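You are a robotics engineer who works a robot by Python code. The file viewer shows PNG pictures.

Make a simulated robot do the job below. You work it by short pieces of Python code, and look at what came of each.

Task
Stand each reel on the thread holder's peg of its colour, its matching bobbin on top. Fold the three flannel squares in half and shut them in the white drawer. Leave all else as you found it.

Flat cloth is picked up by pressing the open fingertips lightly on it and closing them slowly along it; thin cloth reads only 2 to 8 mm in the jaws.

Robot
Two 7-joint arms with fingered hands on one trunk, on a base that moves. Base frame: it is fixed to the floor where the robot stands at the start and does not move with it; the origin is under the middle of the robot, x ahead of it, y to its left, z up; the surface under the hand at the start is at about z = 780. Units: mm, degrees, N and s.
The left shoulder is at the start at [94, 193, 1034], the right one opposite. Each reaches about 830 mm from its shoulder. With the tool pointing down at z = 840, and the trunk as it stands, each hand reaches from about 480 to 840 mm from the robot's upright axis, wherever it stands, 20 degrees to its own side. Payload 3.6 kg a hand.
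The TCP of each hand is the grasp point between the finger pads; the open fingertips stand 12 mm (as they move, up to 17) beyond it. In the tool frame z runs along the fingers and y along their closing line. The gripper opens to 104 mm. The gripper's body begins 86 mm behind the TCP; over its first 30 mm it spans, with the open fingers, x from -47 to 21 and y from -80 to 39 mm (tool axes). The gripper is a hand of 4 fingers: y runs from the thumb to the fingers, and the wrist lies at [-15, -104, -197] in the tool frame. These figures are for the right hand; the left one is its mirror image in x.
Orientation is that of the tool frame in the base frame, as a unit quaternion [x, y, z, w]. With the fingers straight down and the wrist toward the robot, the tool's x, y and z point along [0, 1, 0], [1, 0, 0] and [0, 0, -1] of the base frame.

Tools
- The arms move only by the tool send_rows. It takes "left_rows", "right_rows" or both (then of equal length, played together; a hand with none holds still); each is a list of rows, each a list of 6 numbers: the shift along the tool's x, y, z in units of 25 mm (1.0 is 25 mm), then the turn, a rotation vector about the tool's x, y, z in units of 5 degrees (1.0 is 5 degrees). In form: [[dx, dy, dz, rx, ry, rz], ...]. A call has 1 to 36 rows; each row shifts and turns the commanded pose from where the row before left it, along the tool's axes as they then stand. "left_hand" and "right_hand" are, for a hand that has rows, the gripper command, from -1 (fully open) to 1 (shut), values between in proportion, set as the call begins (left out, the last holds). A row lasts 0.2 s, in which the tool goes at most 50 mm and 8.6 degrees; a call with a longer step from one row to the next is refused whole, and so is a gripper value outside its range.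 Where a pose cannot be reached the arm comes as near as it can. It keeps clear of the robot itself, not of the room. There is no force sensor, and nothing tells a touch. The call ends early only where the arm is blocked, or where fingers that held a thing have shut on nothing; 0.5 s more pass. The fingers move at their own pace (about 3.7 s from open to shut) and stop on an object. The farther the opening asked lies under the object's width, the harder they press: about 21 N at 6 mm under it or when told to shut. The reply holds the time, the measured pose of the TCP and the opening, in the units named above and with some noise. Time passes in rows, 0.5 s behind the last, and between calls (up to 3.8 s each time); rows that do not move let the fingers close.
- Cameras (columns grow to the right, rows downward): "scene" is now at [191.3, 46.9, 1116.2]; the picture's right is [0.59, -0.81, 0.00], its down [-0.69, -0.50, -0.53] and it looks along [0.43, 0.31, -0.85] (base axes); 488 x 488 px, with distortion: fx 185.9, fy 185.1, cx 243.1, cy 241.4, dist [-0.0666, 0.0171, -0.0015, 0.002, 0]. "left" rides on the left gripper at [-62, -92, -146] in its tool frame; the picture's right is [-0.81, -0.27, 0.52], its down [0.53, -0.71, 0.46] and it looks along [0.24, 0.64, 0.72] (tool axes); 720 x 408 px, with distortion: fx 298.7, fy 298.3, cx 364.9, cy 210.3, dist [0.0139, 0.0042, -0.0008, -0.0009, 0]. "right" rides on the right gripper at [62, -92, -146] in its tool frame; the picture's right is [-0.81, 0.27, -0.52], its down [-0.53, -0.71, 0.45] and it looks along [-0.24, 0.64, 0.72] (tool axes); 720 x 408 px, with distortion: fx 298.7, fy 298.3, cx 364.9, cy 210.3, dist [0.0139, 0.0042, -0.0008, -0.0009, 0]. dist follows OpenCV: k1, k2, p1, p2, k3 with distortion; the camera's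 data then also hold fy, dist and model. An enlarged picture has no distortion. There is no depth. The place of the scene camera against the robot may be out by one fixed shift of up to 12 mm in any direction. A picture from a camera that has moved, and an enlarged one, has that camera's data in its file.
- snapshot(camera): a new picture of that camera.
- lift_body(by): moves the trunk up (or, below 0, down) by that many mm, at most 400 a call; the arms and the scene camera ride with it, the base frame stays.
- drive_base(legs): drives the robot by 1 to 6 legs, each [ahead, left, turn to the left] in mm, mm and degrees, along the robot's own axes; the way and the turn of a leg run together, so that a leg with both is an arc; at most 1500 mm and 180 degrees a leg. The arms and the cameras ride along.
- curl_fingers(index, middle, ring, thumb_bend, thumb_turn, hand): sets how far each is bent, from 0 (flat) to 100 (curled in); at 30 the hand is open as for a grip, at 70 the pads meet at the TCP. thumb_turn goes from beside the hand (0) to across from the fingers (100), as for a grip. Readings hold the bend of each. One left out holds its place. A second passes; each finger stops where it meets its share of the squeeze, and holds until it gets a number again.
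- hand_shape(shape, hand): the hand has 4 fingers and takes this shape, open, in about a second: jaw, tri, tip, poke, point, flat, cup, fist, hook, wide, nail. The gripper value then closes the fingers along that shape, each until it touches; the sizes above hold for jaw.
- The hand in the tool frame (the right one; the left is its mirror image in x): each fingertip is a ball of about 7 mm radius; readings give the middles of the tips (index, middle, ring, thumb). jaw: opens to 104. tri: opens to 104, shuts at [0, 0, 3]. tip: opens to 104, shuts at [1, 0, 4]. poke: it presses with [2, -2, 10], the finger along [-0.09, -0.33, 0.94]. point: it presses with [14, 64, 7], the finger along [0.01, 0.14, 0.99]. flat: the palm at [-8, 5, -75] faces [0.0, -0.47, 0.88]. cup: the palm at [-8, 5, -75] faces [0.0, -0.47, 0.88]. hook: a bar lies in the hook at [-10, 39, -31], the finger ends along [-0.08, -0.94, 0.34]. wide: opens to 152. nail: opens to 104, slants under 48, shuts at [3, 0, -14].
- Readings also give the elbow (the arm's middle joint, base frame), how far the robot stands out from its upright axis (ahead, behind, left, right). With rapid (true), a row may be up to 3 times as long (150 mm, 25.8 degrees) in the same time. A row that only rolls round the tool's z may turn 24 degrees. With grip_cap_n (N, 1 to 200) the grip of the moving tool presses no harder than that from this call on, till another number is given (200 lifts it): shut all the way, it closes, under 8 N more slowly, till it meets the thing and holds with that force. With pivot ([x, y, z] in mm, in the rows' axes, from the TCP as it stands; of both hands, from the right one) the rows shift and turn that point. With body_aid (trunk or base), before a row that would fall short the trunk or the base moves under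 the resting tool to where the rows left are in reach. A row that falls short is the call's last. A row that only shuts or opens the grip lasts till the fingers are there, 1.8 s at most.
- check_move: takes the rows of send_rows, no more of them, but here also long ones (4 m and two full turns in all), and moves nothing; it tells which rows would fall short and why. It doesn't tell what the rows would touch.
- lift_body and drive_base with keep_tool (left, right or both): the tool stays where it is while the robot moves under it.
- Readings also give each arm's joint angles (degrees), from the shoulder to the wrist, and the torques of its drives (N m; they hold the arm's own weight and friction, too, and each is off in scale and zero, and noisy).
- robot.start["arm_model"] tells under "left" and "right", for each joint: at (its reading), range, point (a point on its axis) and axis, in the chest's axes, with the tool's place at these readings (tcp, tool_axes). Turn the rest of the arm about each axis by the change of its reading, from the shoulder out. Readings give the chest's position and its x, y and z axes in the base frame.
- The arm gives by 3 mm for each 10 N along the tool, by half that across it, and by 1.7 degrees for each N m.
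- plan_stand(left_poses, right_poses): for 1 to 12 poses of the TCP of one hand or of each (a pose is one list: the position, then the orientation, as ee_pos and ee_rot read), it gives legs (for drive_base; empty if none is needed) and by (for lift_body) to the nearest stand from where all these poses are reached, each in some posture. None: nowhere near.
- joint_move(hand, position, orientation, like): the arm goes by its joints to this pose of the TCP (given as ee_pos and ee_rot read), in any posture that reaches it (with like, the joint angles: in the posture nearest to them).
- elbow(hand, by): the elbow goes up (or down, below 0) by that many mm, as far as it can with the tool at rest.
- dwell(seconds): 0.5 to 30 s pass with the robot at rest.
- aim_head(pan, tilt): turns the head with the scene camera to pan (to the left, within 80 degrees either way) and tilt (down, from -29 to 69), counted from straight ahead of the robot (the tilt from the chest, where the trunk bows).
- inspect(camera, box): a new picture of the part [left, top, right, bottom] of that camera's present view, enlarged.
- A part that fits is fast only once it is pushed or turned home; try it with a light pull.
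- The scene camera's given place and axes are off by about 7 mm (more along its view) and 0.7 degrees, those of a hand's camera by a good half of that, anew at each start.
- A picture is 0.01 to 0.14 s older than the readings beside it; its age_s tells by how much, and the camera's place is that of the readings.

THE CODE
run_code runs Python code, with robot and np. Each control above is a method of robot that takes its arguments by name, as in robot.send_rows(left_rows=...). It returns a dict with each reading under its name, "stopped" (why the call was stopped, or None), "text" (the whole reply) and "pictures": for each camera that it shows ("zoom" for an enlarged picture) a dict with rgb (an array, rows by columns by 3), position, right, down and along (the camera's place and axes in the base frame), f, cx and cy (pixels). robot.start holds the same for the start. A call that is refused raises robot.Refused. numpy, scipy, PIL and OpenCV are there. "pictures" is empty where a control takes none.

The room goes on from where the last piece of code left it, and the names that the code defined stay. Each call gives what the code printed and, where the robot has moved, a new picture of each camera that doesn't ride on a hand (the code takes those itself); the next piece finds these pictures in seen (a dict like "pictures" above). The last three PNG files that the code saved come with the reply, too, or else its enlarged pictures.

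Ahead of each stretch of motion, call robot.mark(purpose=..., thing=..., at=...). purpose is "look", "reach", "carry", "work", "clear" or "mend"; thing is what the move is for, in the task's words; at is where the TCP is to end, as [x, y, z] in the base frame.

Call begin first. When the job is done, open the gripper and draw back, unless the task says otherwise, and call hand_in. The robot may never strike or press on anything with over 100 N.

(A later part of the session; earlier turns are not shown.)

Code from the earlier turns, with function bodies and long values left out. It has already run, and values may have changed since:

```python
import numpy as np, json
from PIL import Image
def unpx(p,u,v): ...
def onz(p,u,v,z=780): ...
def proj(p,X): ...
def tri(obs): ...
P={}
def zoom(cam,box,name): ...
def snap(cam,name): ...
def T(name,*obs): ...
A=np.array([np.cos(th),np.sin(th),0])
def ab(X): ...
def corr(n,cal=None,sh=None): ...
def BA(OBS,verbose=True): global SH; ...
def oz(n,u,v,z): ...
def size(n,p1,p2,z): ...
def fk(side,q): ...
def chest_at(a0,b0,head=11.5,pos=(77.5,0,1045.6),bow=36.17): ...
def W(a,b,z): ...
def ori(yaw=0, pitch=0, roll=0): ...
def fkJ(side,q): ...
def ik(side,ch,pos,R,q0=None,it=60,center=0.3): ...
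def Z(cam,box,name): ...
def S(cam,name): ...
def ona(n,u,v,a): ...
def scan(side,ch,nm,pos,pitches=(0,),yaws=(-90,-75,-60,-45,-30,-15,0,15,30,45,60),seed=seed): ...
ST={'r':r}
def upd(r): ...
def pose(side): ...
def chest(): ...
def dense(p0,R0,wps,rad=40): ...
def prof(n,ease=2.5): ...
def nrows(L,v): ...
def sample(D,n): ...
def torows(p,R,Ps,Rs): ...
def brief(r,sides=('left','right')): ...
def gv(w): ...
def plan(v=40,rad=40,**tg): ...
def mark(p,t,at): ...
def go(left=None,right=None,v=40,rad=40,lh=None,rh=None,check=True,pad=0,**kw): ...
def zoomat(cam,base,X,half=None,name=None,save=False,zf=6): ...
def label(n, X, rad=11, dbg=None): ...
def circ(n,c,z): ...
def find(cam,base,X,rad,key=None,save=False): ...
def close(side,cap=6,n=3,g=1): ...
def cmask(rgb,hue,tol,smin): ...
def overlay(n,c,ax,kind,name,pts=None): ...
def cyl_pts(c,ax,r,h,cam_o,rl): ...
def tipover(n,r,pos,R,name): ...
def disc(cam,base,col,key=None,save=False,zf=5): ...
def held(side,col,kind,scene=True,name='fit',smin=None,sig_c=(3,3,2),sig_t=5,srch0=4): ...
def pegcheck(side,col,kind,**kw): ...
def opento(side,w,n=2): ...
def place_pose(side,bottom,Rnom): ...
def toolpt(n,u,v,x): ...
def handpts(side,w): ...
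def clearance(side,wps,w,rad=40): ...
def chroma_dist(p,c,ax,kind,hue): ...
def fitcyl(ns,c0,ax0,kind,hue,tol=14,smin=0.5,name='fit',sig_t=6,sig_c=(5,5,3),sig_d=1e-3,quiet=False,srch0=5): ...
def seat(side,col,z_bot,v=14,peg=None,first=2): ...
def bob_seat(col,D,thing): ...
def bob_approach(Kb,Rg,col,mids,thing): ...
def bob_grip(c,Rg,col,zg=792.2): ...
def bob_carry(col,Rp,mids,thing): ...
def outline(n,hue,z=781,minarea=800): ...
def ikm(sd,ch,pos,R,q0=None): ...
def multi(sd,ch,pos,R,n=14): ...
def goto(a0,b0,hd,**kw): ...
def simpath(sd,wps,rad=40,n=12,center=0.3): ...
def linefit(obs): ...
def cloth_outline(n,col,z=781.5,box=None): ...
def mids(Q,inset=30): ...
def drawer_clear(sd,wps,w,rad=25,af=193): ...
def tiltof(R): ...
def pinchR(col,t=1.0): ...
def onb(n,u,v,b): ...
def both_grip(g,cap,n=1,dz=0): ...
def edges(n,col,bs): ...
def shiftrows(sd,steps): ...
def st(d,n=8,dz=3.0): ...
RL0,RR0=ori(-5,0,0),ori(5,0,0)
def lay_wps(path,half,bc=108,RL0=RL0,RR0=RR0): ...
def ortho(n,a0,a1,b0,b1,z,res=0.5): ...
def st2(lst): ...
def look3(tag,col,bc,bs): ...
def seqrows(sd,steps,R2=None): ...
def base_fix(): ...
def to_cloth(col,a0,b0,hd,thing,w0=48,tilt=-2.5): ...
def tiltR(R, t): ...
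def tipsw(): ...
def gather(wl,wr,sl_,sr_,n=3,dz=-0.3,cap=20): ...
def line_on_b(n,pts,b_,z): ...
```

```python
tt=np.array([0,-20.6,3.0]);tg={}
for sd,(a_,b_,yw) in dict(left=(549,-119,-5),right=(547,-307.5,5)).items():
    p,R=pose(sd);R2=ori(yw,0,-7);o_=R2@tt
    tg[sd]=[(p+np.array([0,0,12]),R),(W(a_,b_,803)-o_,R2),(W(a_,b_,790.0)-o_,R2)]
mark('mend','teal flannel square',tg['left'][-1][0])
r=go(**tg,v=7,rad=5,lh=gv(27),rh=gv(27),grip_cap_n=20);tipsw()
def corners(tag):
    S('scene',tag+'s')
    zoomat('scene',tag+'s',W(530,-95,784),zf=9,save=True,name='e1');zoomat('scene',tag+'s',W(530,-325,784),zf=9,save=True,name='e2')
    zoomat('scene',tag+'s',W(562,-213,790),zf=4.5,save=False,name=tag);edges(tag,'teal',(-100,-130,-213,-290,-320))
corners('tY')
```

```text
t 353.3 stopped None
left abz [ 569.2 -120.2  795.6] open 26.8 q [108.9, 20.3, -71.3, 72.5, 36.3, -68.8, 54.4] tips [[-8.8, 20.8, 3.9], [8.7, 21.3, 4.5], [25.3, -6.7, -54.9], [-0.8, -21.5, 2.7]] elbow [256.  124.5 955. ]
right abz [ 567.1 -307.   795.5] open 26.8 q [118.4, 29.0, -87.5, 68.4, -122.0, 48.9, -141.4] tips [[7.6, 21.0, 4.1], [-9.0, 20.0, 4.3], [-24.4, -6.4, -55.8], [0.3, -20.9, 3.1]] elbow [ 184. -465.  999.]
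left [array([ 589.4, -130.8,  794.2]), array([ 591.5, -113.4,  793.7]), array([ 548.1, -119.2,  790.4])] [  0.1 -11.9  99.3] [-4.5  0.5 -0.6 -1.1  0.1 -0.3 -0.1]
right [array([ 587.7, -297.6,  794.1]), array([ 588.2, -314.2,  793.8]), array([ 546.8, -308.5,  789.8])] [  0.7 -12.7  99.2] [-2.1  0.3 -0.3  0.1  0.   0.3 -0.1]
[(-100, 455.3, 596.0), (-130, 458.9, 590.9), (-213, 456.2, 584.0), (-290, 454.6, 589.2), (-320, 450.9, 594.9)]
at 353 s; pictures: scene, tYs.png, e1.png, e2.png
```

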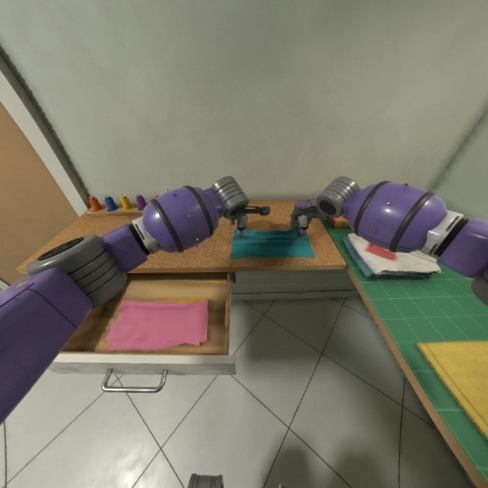

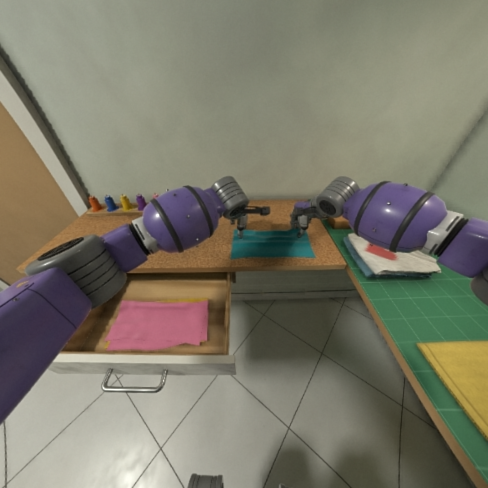

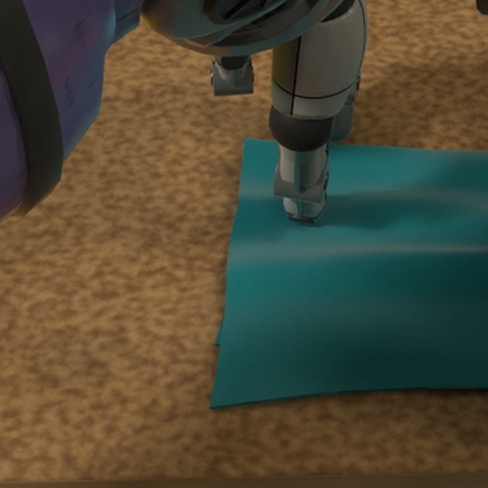

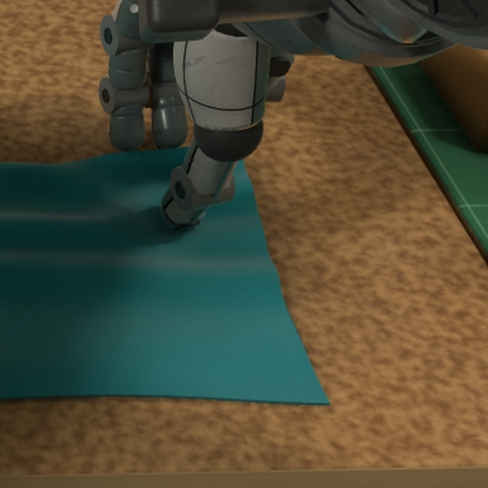

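```python
print('L bottom',ab(oz('e1',215,345,781.5)),'top',ab(oz('e1',210,407,781.5)),'R top',ab(oz('e2',330,404,781.5)))
tg={sd:[(pose(sd)[0]+A*d_,pose(sd)[1])] for sd,d_ in(('left',27),('right',22))}
mark('work','teal flannel square',tg['left'][0][0])
r=go(**tg,v=5);tipsw()
corners('tZ')
```

```text
L bottom [480.6 -85.2 781.5] top [451.5 -84.4 781.5] R top [ 448.9 -332.8  781.5]
t 355.2 stopped None
left abz [ 595.5 -119.9  795.4] open 26.6 q [110.2, 16.4, -70.5, 62.2, 37.9, -64.7, 49.3] tips [[-8.8, 20.8, 3.9], [8.7, 21.3, 4.5], [25.3, -6.7, -54.9], [-0.8, -21.5, 2.7]] elbow [260.8 103.1 961. ]
right abz [ 588.6 -306.   795.7] open 25.9 q [118.6, 24.3, -86.8, 58.8, -118.0, 47.2, -147.7] tips [[7.6, 21.0, 4.1], [-9.0, 20.0, 4.3], [-24.4, -6.4, -55.8], [0.3, -20.9, 3.1]] elbow [ 196.8 -442.1  998. ]
left [array([ 615.8, -130.5,  793.9]), array([ 617.9, -113.1,  793.3]), array([ 574.5, -118.9,  790.3])] [  0.2 -11.4  99.3] [-2.1  0.5 -0.5 -1.2 -0.3  0.1 -0.1]
right [array([ 609.2, -296.5,  794.1]), array([ 609.7, -313.1,  793.9]), array([ 568.3, -307.6,  790.1])] [  0.6 -12.2  99.3] [-1.7 -0.1 -0.8  0.2 -0.2  0.   0.1]
[(-100, 481.9, 594.5), (-130, 478.9, 602.7), (-213, 468.4, 598.5), (-290, 476.6, 598.5), (-320, 473.7, 580.0)]
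at 355 s; pictures: scene, tZs.png, e1.png, e2.png
```

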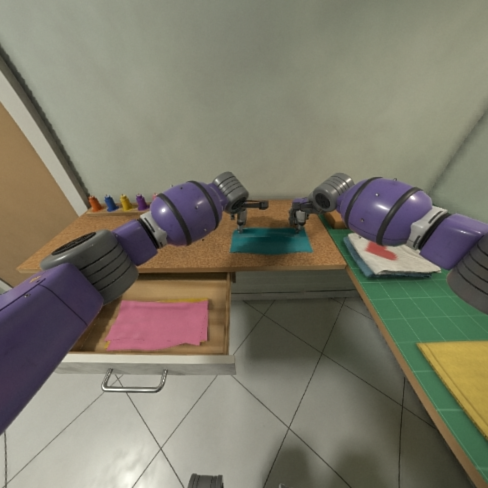

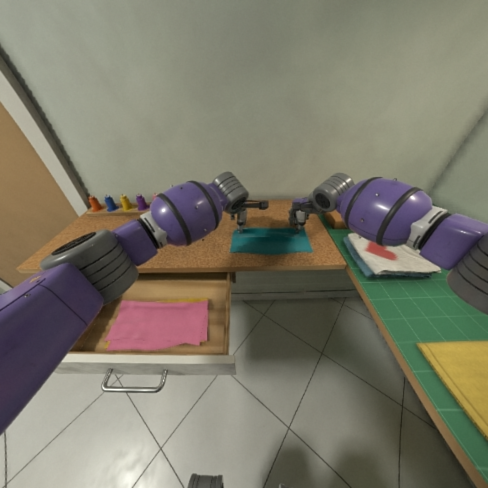

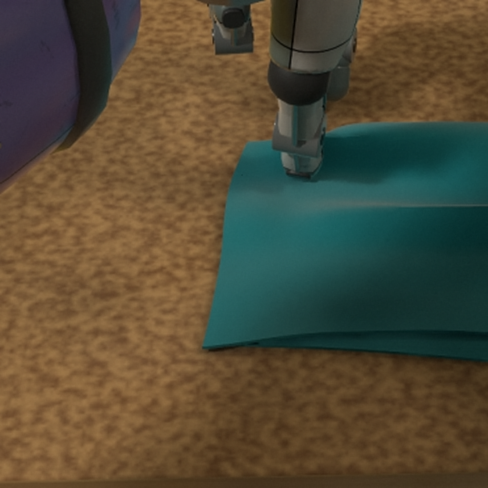

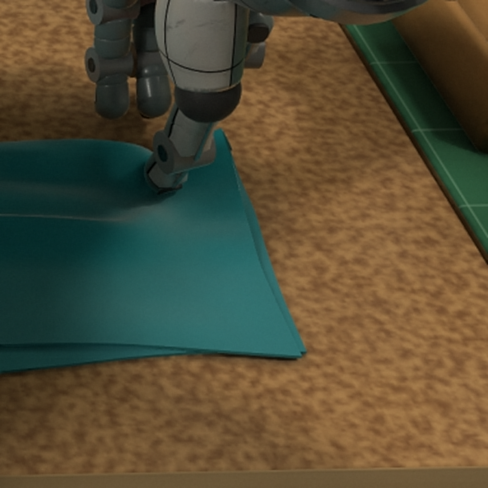

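```python
look3('tZ','teal',-213,(-100,-130,-213,-290,-320))
```

```text
[(-100, 481.9, 594.5), (-130, 478.9, 602.7), (-213, 468.4, 598.5), (-290, 476.6, 598.5), (-320, 473.7, 580.0)]
at 355 s; pictures: tZ.png, tZL.png, tZR.png
```

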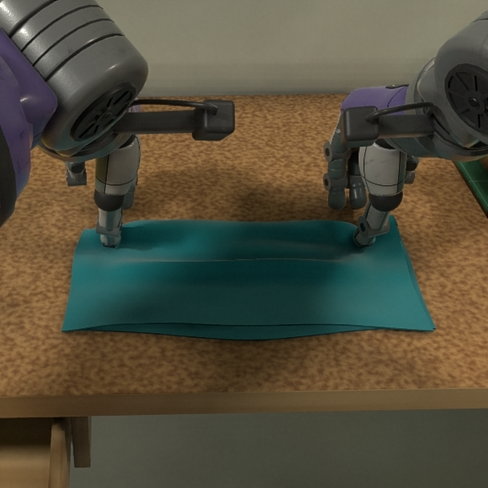

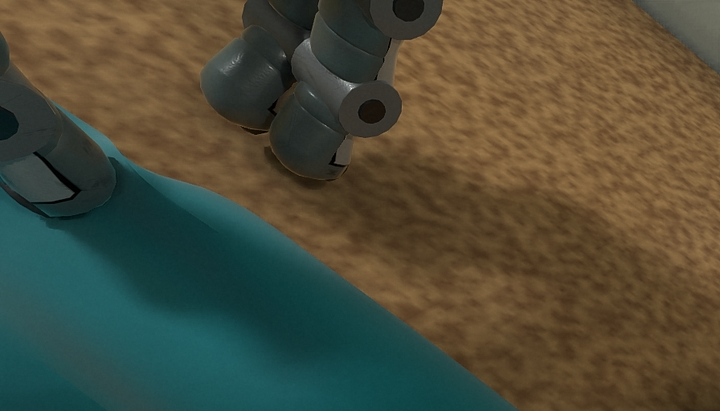

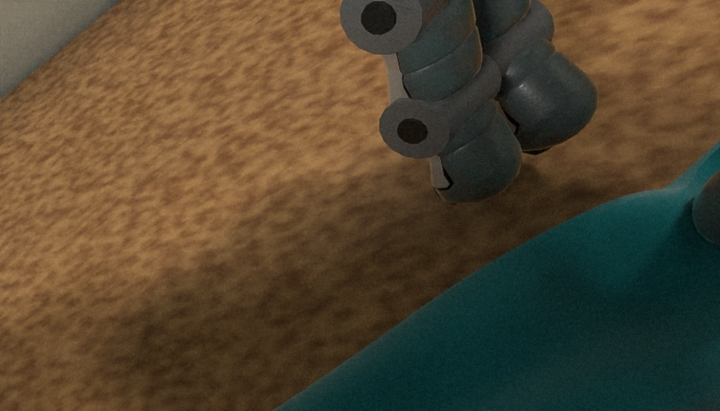

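```python
for z in(783,786,789,792,795):
    print(z,'L',[ab(oz('tZL',u,v,z))[:2] for u,v in[(80,118),(120,153),(155,175),(215,194),(300,245)]],[ab(oz('e1',u,v,z))[:2] for u,v in[(246,143),(270,141),(335,129),(380,122)]])
for z in(783,786,789,792,795):
    print(z,'R',[ab(oz('tZR',u,v,z))[:2] for u,v in[(715,146),(672,186),(620,197),(500,258)]],[ab(oz('e2',u,v,z))[:2] for u,v in[(222,129),(150,150),(100,141)]])
zoomat('scene','tZs',W(580,-105,788),zf=16,save=True,name='e3');zoomat('scene','tZs',W(575,-322,788),zf=16,save=True,name='e4')
```

```text
783 L [array([592.6, -99.6]), array([ 591.2, -109.6]), array([ 591.8, -116.5]), array([ 596.9, -124.4]), array([ 599.1, -141.9])] [array([592.5, -94.1]), array([ 593.4, -103.4]), array([ 600.5, -128.6]), array([ 604.6, -146.4])]
786 L [array([ 590.2, -102.8]), array([ 588.8, -112.5]), array([ 589.4, -119.3]), array([ 594.4, -127. ]), array([ 596.5, -144.2])] [array([588.3, -94.3]), array([ 589.3, -103.5]), array([ 596.3, -128.5]), array([ 600.3, -146.1])]
789 L [array([ 587.8, -105.9]), array([ 586.4, -115.5]), array([ 587. , -122.1]), array([ 591.9, -129.6]), array([ 594. , -146.5])] [array([584.2, -94.5]), array([ 585.2, -103.5]), array([ 592.1, -128.4]), array([ 596.1, -145.9])]
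792 L [array([ 585.4, -109.1]), array([ 584. , -118.4]), array([ 584.6, -124.9]), array([ 589.4, -132.3]), array([ 591.4, -148.7])] [array([580.1, -94.6]), array([ 581. , -103.6]), array([ 587.9, -128.3]), array([ 591.9, -145.6])]
795 L [array([ 583. , -112.2]), array([ 581.7, -121.4]), array([ 582.2, -127.7]), array([ 586.9, -134.9]), array([ 588.9, -151. ])] [array([576. , -94.8]), array([ 576.9, -103.7]), array([ 583.7, -128.2]), array([ 587.7, -145.4])]
783 R [array([ 586.7, -325.8]), array([ 584.6, -315. ]), array([ 589.4, -309.8]), array([ 593.7, -288.7])] [array([ 604.3, -339.8]), array([ 591. , -307.3]), array([ 597.8, -288.9])]
786 R [array([ 584.6, -322.7]), array([ 582.5, -312.2]), array([ 587.2, -307. ]), array([ 591.5, -286.4])] [array([ 600.1, -338. ]), array([ 586.9, -305.8]), array([ 593.6, -287.5])]
789 R [array([ 582.4, -319.6]), array([ 580.4, -309.3]), array([ 585. , -304.3]), array([ 589.2, -284. ])] [array([ 595.9, -336.2]), array([ 582.8, -304.3]), array([ 589.5, -286.1])]
792 R [array([ 580.3, -316.5]), array([ 578.3, -306.4]), array([ 582.8, -301.5]), array([ 586.9, -281.7])] [array([ 591.7, -334.4]), array([ 578.6, -302.8]), array([ 585.3, -284.8])]
795 R [array([ 578.1, -313.4]), array([ 576.2, -303.5]), array([ 580.6, -298.7]), array([ 584.6, -279.3])] [array([ 587.5, -332.7]), array([ 574.5, -301.2]), array([ 581.1, -283.4])]
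at 355 s; pictures: e3.png, e4.png
```

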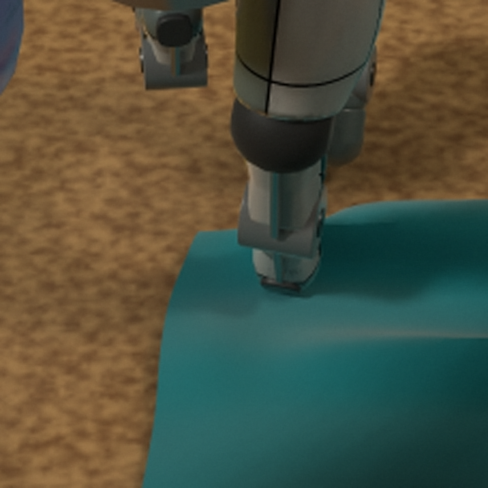

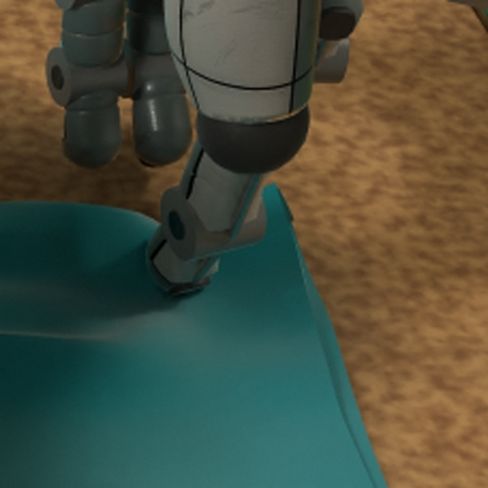

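```python
tg={}
for sd,(a_,b_,yw) in dict(left=(585.5,-120,-5),right=(580,-306,5)).items():
    p,R=pose(sd);R2=ori(yw,0,2.3)
    tg[sd]=[(p+np.array([0,0,11]),R),(W(a_,b_,805),R2)]
mark('reach','teal flannel square',W(585.5,-120,792))
r=go(**tg,v=7,rad=5);tipsw()
look3('ta','teal',-213,(-100,-130,-213,-290,-320))
```

```text
t 357.8 stopped None
left abz [ 586.  -119.7  802.5] open 26.6 q [113.1, 12.7, -68.1, 54.3, 46.1, -70.4, 41.4] tips [[-8.8, 20.8, 3.9], [8.7, 21.3, 4.5], [25.3, -6.7, -54.9], [-0.8, -21.5, 2.7]] elbow [264.8  82.9 977. ]
right abz [ 580.6 -306.8  802.4] open 26.3 q [120.9, 19.1, -85.0, 48.4, -107.7, 56.1, -158.6] tips [[7.6, 21.0, 4.1], [-9.0, 20.0, 4.3], [-24.4, -6.4, -55.8], [0.3, -20.9, 3.1]] elbow [ 208.3 -415.9 1010. ]
left [array([ 605.8, -130.3,  797.8]), array([ 607.8, -112.9,  797.2]), array([ 564.4, -118.6,  800.6])] [-0.2  3.7 99.9] [ 0.8 -0.1 -0.5  0.4 -0.1  0.   0.1]
right [array([ 600.7, -297.4,  797.5]), array([ 601.1, -314. ,  797.3]), array([ 559.6, -308.4,  800.1])] [-0.3  3.7 99.9] [ 0.4 -0.8 -0.5 -0.1  0.1  0.  -0.1]
[(-100, 481.0, 607.9), (-130, 479.1, 609.5), (-213, 468.6, 595.8), (-290, 476.0, 599.8), (-320, 473.8, 574.8)]
at 358 s; pictures: scene, ta.png, taL.png, taR.png
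```

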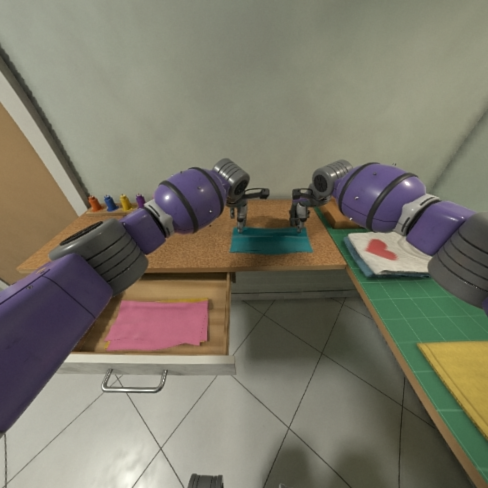

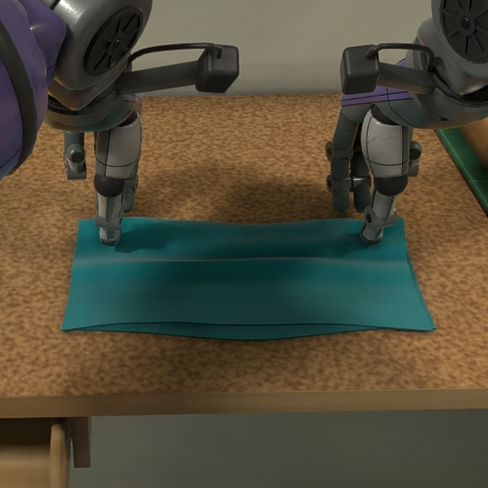

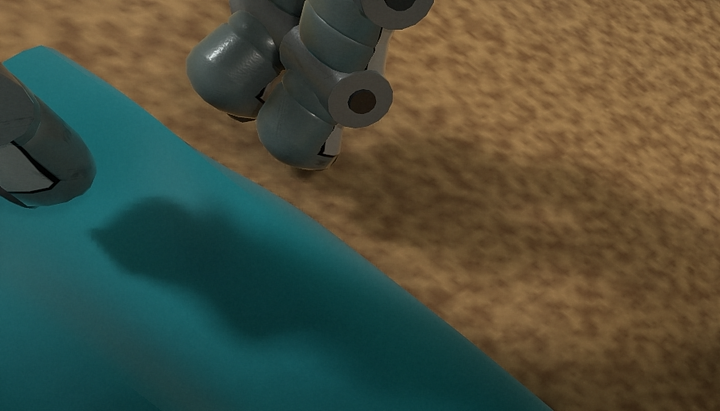

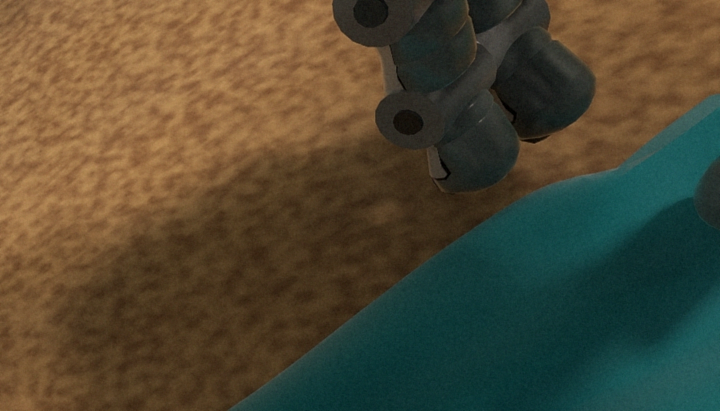

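```python
for z in(786,789,792,795,798):
    print(z,'L',line_on_b('ta',[(82,218),(130,217),(150,217)],-120,z)[0],line_on_b('taL',[(130,100),(210,158),(290,205)],-120,z)[0],
     'R',line_on_b('ta',[(335,218),(352,219),(395,219)],-305,z)[0],[ab(oz('taR',u,v,z))[:2] for u,v in[(530,195),(615,168),(670,125)]])
```

```text
786 L 604.2 595.4 R 596.1 [array([ 591.2, -304.5]), array([ 584.8, -316.5]), array([ 585.6, -328.9])]
789 L 600.0 593.3 R 591.9 [array([ 589.5, -302.2]), array([ 583.2, -314. ]), array([ 584. , -326.1])]
792 L 595.7 591.3 R 587.6 [array([ 587.7, -299.8]), array([ 581.5, -311.4]), array([ 582.3, -323.4])]
795 L 591.5 589.2 R 583.3 [array([ 585.9, -297.5]), array([ 579.8, -308.9]), array([ 580.6, -320.6])]
798 L 587.2 587.2 R 579.0 [array([ 584.2, -295.2]), array([ 578.2, -306.3]), array([ 578.9, -317.8])]
at 358 s; pictures: none, as the robot has not moved
```

```python
rows={}
for sd,a_,b_ in(('left',585,-120),('right',578.5,-306)):
    p,R=pose(sd)
    rows[sd+'_rows']=torows(p,R,[W(a_,b_,798),W(a_,b_,793.5),W(a_,b_,790.9)],[R]*3)
tq0={sd:np.array(ST['r'][sd+'_joint torques']) for sd in('left','right')}
r=upd(robot.send_rows(**rows));brief(r);tipsw()
mark('work','teal flannel square',pose('left')[0])
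r=both_grip(1,9);tipsw()
look3('tb','teal',-213,(-100,-130,-213,-290,-320))
```

```text
t 358.7 stopped None
left abz [ 585.5 -119.8  792.4] open 26.6 q [112.1, 12.7, -68.3, 54.2, 45.3, -69.4, 41.7] tips [[-8.8, 20.8, 3.9], [8.0, 20.0, 3.7], [25.3, -6.7, -54.9], [-0.8, -21.5, 2.7]] elbow [263.9  83.1 971. ]
right abz [ 578.6 -305.9  792.2] open 26.3 q [119.9, 19.4, -85.4, 49.1, -108.4, 55.1, -157.7] tips [[7.6, 21.0, 4.1], [-9.0, 20.0, 4.3], [-24.4, -6.4, -55.8], [0.3, -20.9, 3.1]] elbow [ 207.9 -417.8 1005. ]
left [array([ 605.3, -130.4,  787.8]), array([ 606. , -113.6,  788.1]), array([ 563.9, -118.7,  790.4])] [-0.   3.3 99.9] [-3.3  0.2 -0.7 -0.9  0.2 -0.1 -0.1]
right [array([ 598.7, -296.5,  787.4]), array([ 599.2, -313.1,  787.2]), array([ 557.7, -307.5,  789.8])] [-0.4  3.5 99.9] [-1.4  0.4 -0.4 -0.3 -0.1  0.2  0. ]
t 360.8 stopped None
left abz [ 586.1 -120.2  793.7] open 0.0 q [112.2, 12.7, -68.2, 54.1, 45.3, -69.4, 41.7] tips [[-7.6, 1.3, 3.8], [7.4, 3.0, 5.1], [24.6, -7.2, -61.4], [-0.1, -9.8, 4.0]] elbow [263.9  83.1 972. ]
right abz [ 579.  -305.8  793.4] open 0.0 q [120.0, 19.4, -85.3, 49.0, -108.4, 55.2, -157.7] tips [[9.0, 1.7, 4.0], [-8.1, 4.4, 5.0], [-25.3, -6.7, -61.0], [-0.1, -10.2, 5.6]] elbow [ 208.1 -416.9 1006. ]
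left [array([ 586.6, -127.8,  789.9]), array([ 589.6, -113. ,  788.5]), array([ 576.2, -119.4,  790. ])] [  0.1   3.1 100. ] [-5.4  1.1 -1.6 -0.7  0.7 -0.8 -0.1]
right [array([ 579.7, -296.6,  789.4]), array([ 583.9, -313.4,  788.2]), array([ 568.6, -306.7,  788.2])] [-0.6  3.5 99.9] [-2.3  0.9 -1.3  0.5 -0.   0.5 -0. ]
[(-100, 481.0, 609.4), (-130, 479.0, 600.1), (-213, 468.6, 601.3), (-290, 475.8, 591.9), (-320, 475.8, 588.0)]
at 361 s; pictures: scene, tb.png, tbL.png, tbR.png
```

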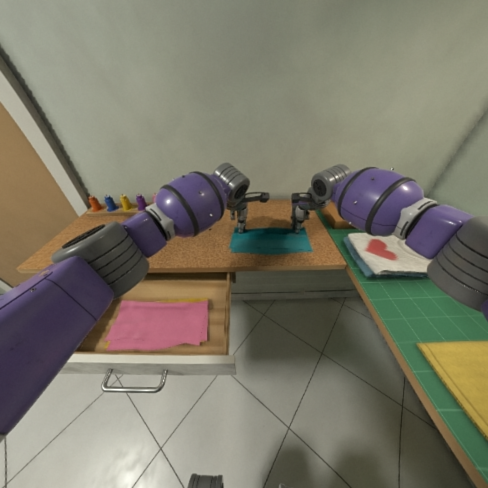

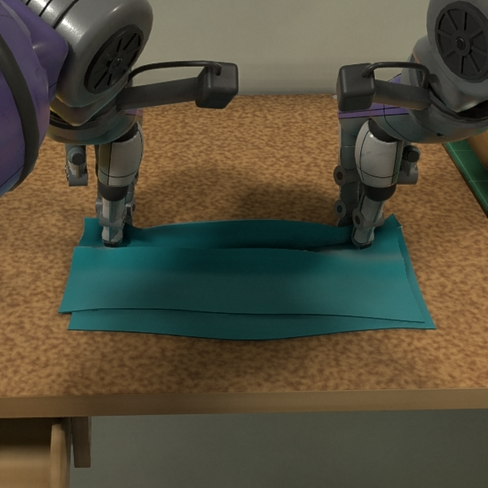

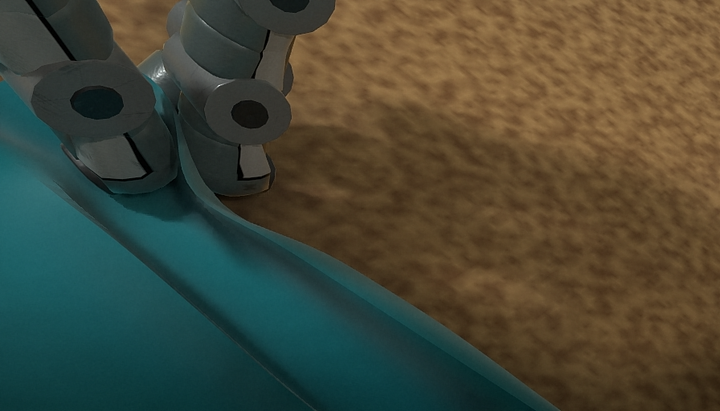

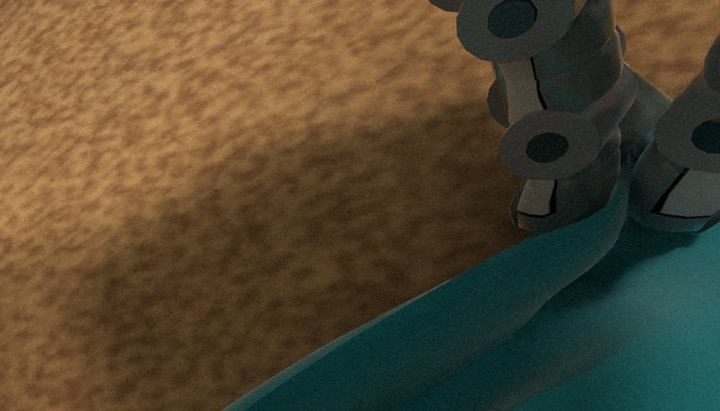

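```python
tg={}
for sd,b_,R2 in(('left',-120,RL0),('right',-306,RR0)):
    p,R=pose(sd)
    tg[sd]=[(p+np.array([0,0,14]),R),(W(530,b_,880),R2),(W(505,b_,922),R2)]
mark('carry','teal flannel square',tg['left'][-1][0])
r=go(**tg,v=14,rad=20);tipsw()
S('scene','tcs');S('left','tcl');S('right','tcr')
zoomat('scene','tcs',W(505,-213,860),zf=3.5,save=True,name='tc')
Image.fromarray(np.vstack([P['tcl']['rgb'],P['tcr']['rgb']])).save('both.png')
```

```text
t 364.2 stopped None
left abz [ 504.4 -120.3  919.6] open 0.0 q [120.1, 22.6, -66.0, 84.0, 50.9, -90.6, 53.9] tips [[-7.6, 1.3, 3.8], [8.0, 2.8, 4.8], [24.9, -3.8, -65.9], [-0.1, -9.8, 4.0]] elbow [ 263.4  136.2 1019. ]
right abz [ 505.3 -305.   919.5] open 0.0 q [131.9, 34.6, -84.6, 80.8, -108.5, 69.5, -142.3] tips [[9.6, 1.6, 4.2], [-8.1, 4.6, 5.6], [-26.1, -3.7, -65.9], [-1.0, -10.7, 5.2]] elbow [ 167.6 -490.3 1068. ]
left [array([ 505. , -128. ,  915.8]), array([ 507.9, -112.6,  914.8]), array([ 494.6, -119.5,  915.7])] [ -0.2   1.  100. ] [-2.7  0.7  1.9 -2.4 -0.  -0.2 -0.1]
right [array([ 506.1, -295.3,  915.3]), array([ 510.6, -312.7,  913.9]), array([ 494.8, -306.9,  914.3])] [  0.2   0.3 100. ] [-1.7 -0.2  1.3 -0.8 -0.1  0.1  0. ]
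at 365 s; pictures: scene, tcr.png, tc.png, both.png
```

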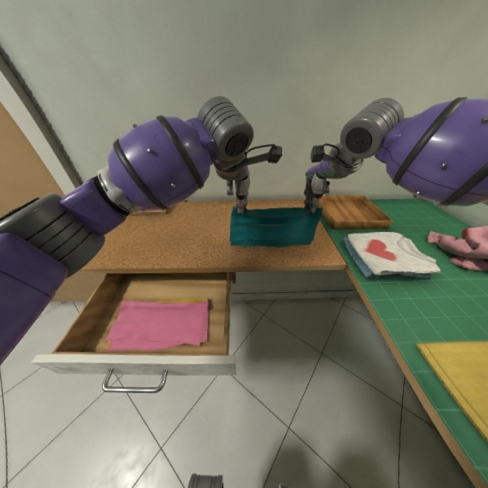

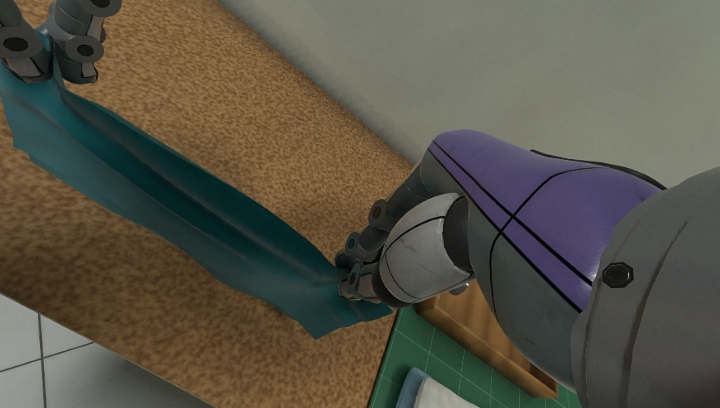

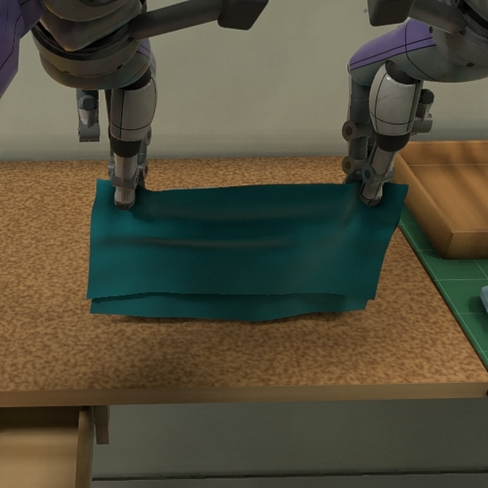

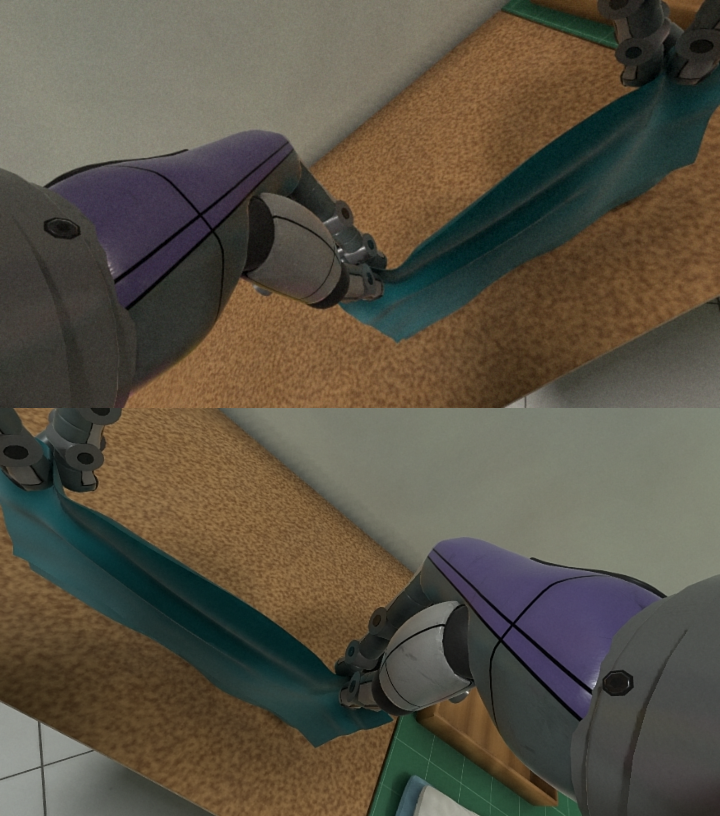

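```python
zoomat('left','tcl',W(500,-92,810),zf=5,save=True,name='f1');zoomat('right','tcr',W(495,-335,810),zf=5,save=True,name='f2')
zoomat('scene','tcs',W(500,-213,830),zf=4.5,save=True,name='f3')
```

```text
at 366 s; pictures: f1.png, f2.png, f3.png
```

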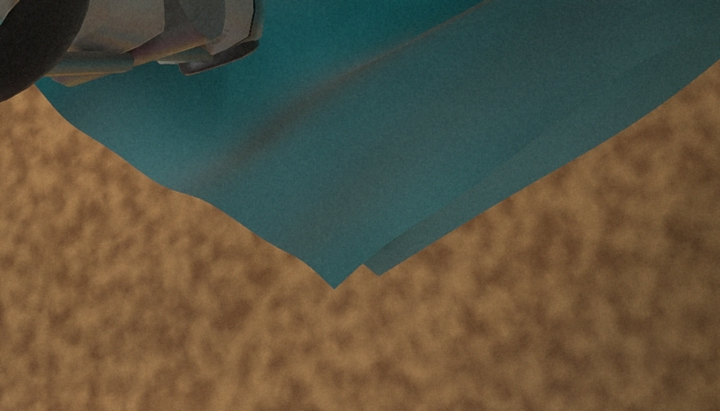

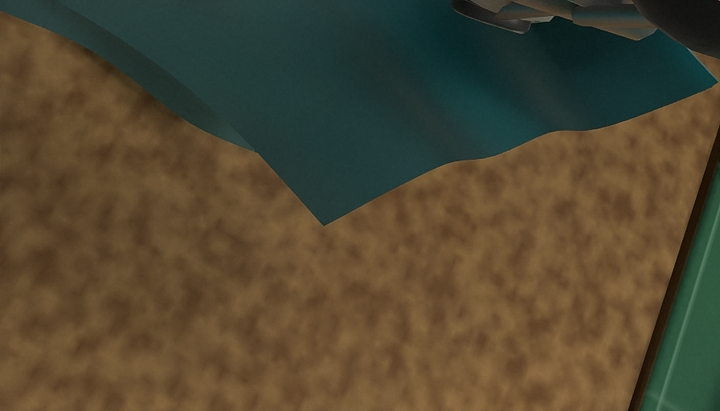

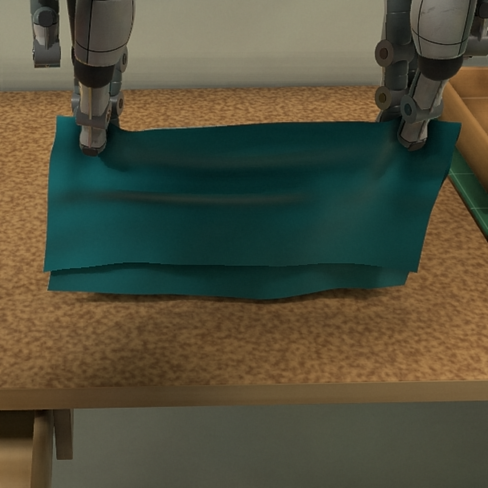

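```python
for nm_,o_ in dict(nearL=[('f3',44,271),('f1',335,289)],farL=[('f3',48,290),('f1',379,275)],nearR=[('f3',418,272),('f2',324,225)]).items():
    X,e_=tri([(corr(n_),u,v) for n_,u,v in o_]);print(nm_,ab(X),e_)
for a_ in(490,497,505):print('farR',ab(ona('f3',405,284,a_)))
print(ab(ona('f3',57,116,500)),ab(ona('f3',460,123,500)))
```

```text
nearL [488.9 -83.9 819.6] [0.9, 0.9]
farL [493.6 -85.2 799.1] [0.8, 0.8]
nearR [ 488.3 -330.5  812.9] [0.4, 0.4]
farR [ 490.  -325.5  801.1]
farR [ 497. -329.  795.]
farR [ 505.  -333.   788.1]
[500.  -96.2 927.7] [ 500.  -334.9  917.9]
at 366 s; pictures: none, as the robot has not moved
```

```python
print(ST['r']['robot x, y, heading'],ST['r']['stands out'])
zoomat('scene','tcs',W(310,108,700),zf=2.6,save=True,name='dr')
```

```text
[-132.6, -138.5, 5.2] [730.0, 290.0, 360.0, 420.0]
at 366 s; pictures: dr.png
```

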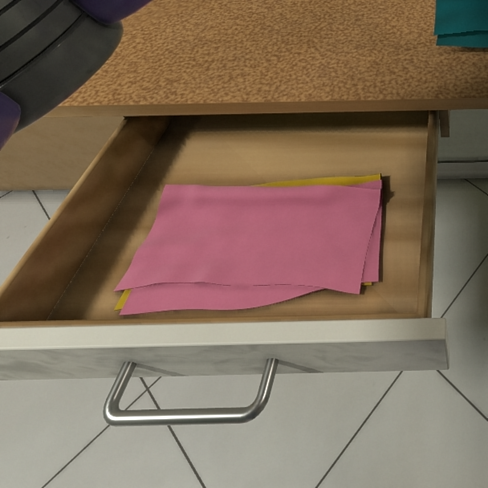

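```python
mark('carry','teal flannel square',W(358,108+93,720))
base_fix();r=goto(-322,106,11.5);brief(r)
S('scene','tds');zoomat('scene','tds',W(300,108,780),zf=2.4,save=True,name='td')
```

```text
base [-157.2 -106.7] 5.22
leg [-176.3  203.5    6.3] now [-316.6  109.7] 11.2 None
t 367.9 stopped None
left abz [340.8 164.7 920.3] open 0.0 q [120.0, 22.8, -66.1, 84.5, 50.5, -90.4, 54.2] tips [[-7.6, 1.3, 3.8], [8.0, 2.8, 4.8], [24.9, -3.8, -65.9], [-0.1, -9.8, 4.0]] elbow [  75.4  395.9 1018. ]
right abz [359.7 -18.8 920.5] open 0.0 q [131.9, 34.5, -84.6, 80.8, -108.5, 69.6, -142.2] tips [[9.6, 1.6, 4.2], [-8.1, 4.6, 5.6], [-26.1, -3.7, -65.9], [-1.0, -10.7, 5.2]] elbow [  43.5 -237.4 1069. ]
at 368 s; pictures: scene, tds.png, td.png
```

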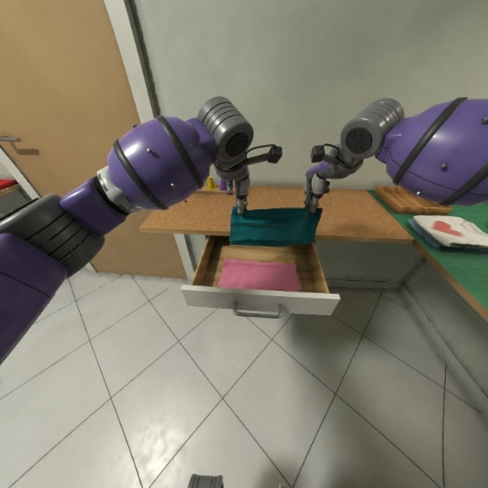

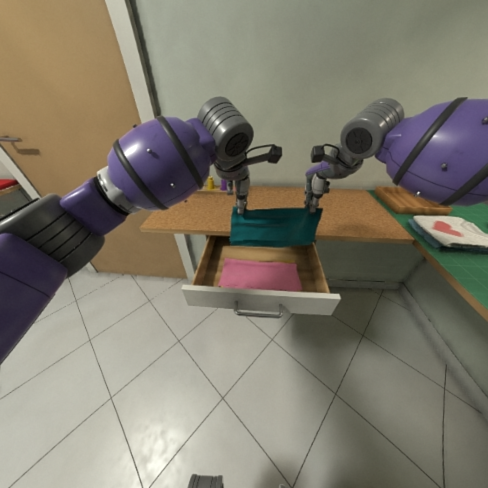

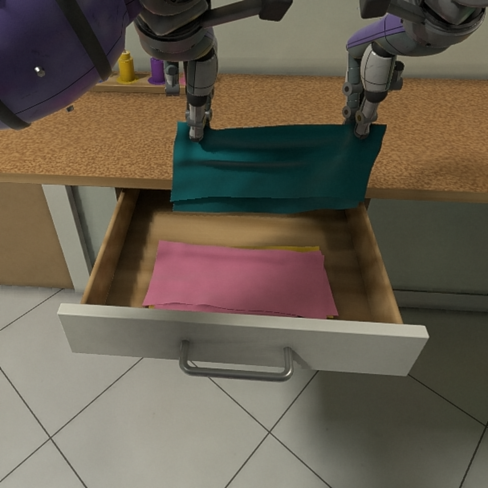

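```python
print('front outer',ab(oz('td',58,313,754)),ab(oz('td',428,338,754)),'inner',ab(oz('td',61,304,754)),ab(oz('td',425,326,754)))
print('table edge',ab(oz('td',100,177,780)),ab(oz('td',450,192,780)))
print('pile far',ab(oz('td',160,241,695)),ab(oz('td',320,249,692)))
half=92.3
path=[(163,895),(163,838),(232,832),(279,800),(298,758),(312,732),(358,719)]
w=lay_wps(path,half,106)
for sd in w: drawer_clear(sd,w[sd],0,18)
print(robot.check_move(**plan(40,18,**w))['text'][:200])
```

```text
front outer [194.3 315.4 754. ] [190.5 -96.4 754. ] inner [206.8 316.1 754. ] [205.7 -98.  754. ]
table edge [422.6 322.4 780. ] [ 419.1 -192.4  780. ]
pile far [376.4 229.2 695. ] [378.6 -16.8 692. ]
left clear of front/bar/table/sides [ 49.  105.8  18.9  50.1]
right clear of front/bar/table/sides [ 49.1 105.8  19.   46.2]
every row is in reach
left fingertips at the last pose, as now bent (base frame): [[314.0, 257.0, 715.0], [314.0, 273.0, 714.0], [305.0, 289.0, 785.0], [302.0, 264.0, 715.0]]
right fingertips at the l
at 370 s; pictures: scene
```

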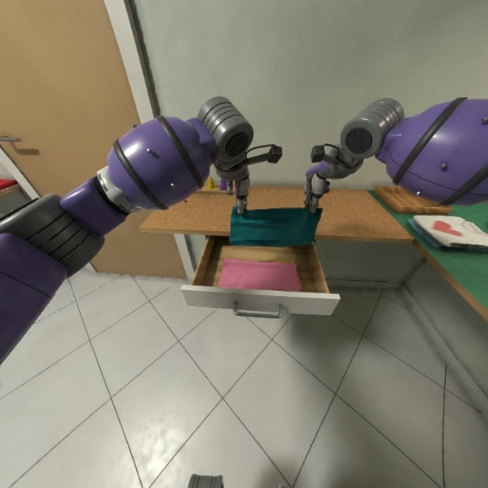

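```python
r=go(**w,v=21,rad=18);tipsw()
S('scene','tes');S('left','tel');S('right','ter')
zoomat('scene','tes',W(300,108,710),zf=3.4,save=True,name='te')
Image.fromarray(np.vstack([P['tel']['rgb'],P['ter']['rgb']])).save('both.png')
```

```text
t 376.0 stopped None
left abz [358.2 197.3 718.1] open 0.0 q [101.1, 27.7, -72.9, 79.2, 40.3, -64.6, 49.8] tips [[-7.6, 1.3, 3.8], [8.0, 2.8, 4.8], [24.9, -3.8, -65.9], [0.0, -9.2, 3.9]] elbow [ 45.7 420.3 924. ]
right abz [358.   12.6 718. ] open 0.0 q [114.6, 28.6, -94.8, 78.5, -129.6, 54.7, -121.2] tips [[8.5, 1.8, 3.3], [-8.1, 4.6, 5.6], [-26.1, -3.7, -65.9], [-1.6, -9.8, 4.6]] elbow [  54.2 -210.   979. ]
left [array([358.9, 189.7, 714.3]), array([361.7, 205.1, 713.3]), array([349.1, 198.1, 714.2])] [  0.1   0.1 100. ] [-4.   1.8  1.6  0.4 -0.1  0.  -0. ]
right [array([359. ,  21.2, 714.7]), array([363.3,   4.9, 712.4]), array([348.4,  10.1, 713.4])] [  0.   0. 100.] [-2.2  1.4  1.   0.1 -0.3  0.3  0.1]
at 377 s; pictures: scene, ter.png, te.png, both.png
```

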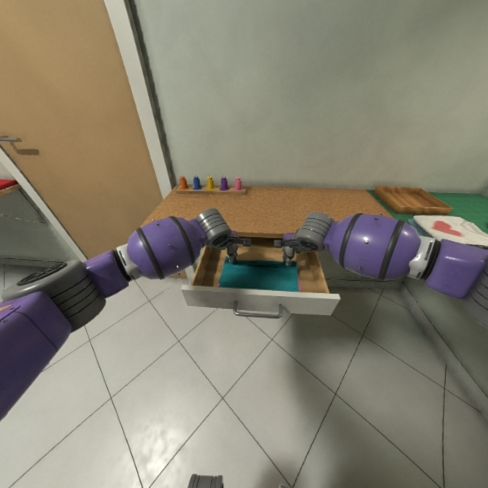

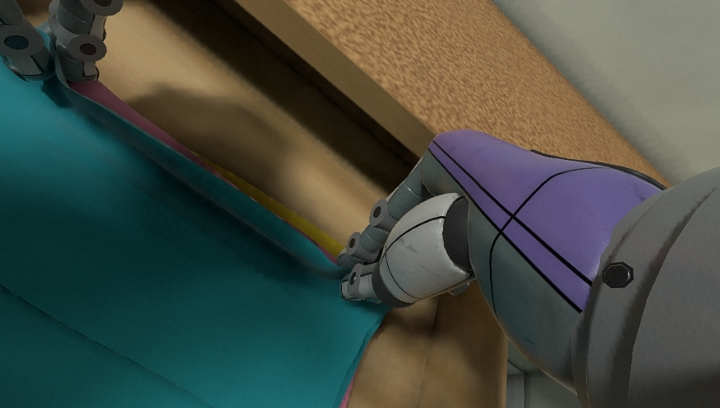

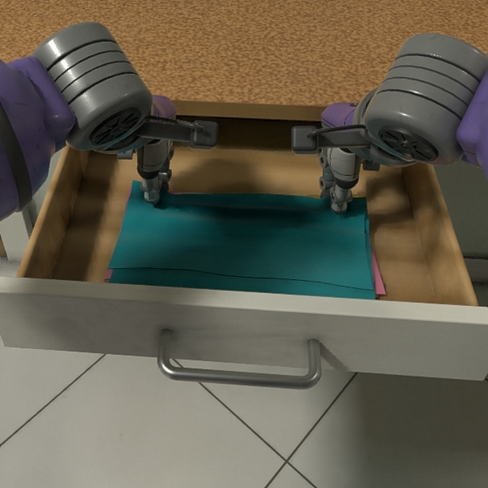

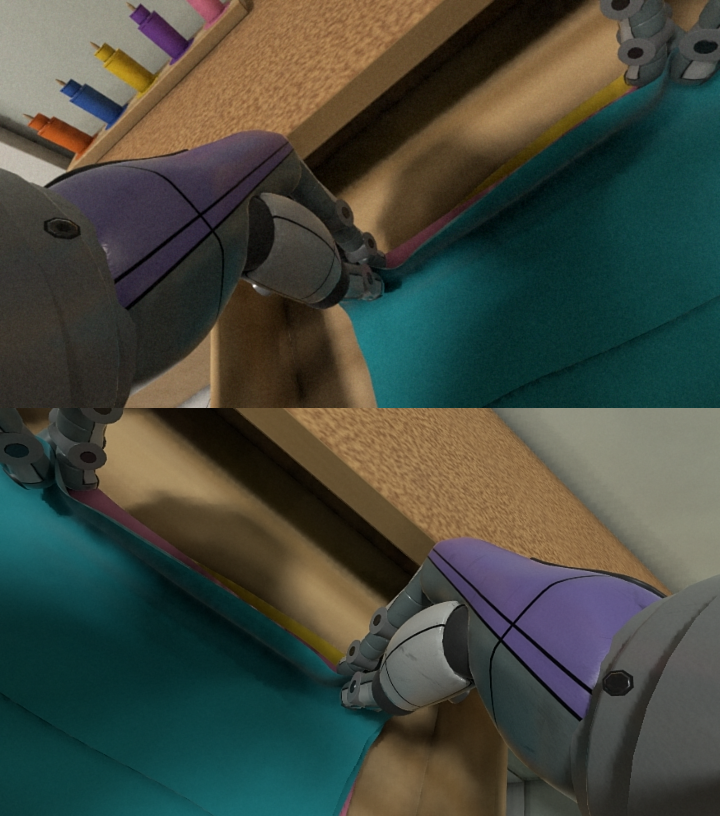

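```python
mark('clear','teal flannel square',pose('left')[0])
r=both_grip(gv(30),20,n=1)
S('scene','tfs');S('left','tfl');S('right','tfr')
zoomat('scene','tfs',W(300,108,710),zf=3.4,save=True,name='tf')
Image.fromarray(np.vstack([P['tfl']['rgb'],P['tfr']['rgb']])).save('both.png')
print([ab(oz('tf',u,v,699)) for u,v in[(112,268),(240,276),(372,290)]])
```

```text
t 378.2 stopped None
left abz [358.4 197.4 718.2] open 28.6 q [101.1, 27.7, -72.9, 79.2, 40.4, -64.6, 49.8] tips [[-9.2, 23.1, 4.3], [9.6, 22.3, 3.8], [24.9, -7.0, -55.7], [0.9, -23.6, 3.4]] elbow [ 45.7 420.3 924. ]
right abz [358.1  12.5 717.9] open 29.9 q [114.6, 28.6, -94.8, 78.4, -129.6, 54.7, -121.2] tips [[8.0, 23.1, 4.7], [-7.9, 22.1, 4.6], [-24.6, -6.8, -55.9], [0.1, -23.9, 2.9]] elbow [  54.2 -210.   979. ]
[array([265., 229., 699.]), array([264.1, 108.9, 699. ]), array([256.9, -10.4, 699. ])]
at 378 s; pictures: scene, tfr.png, tf.png, both.png
```

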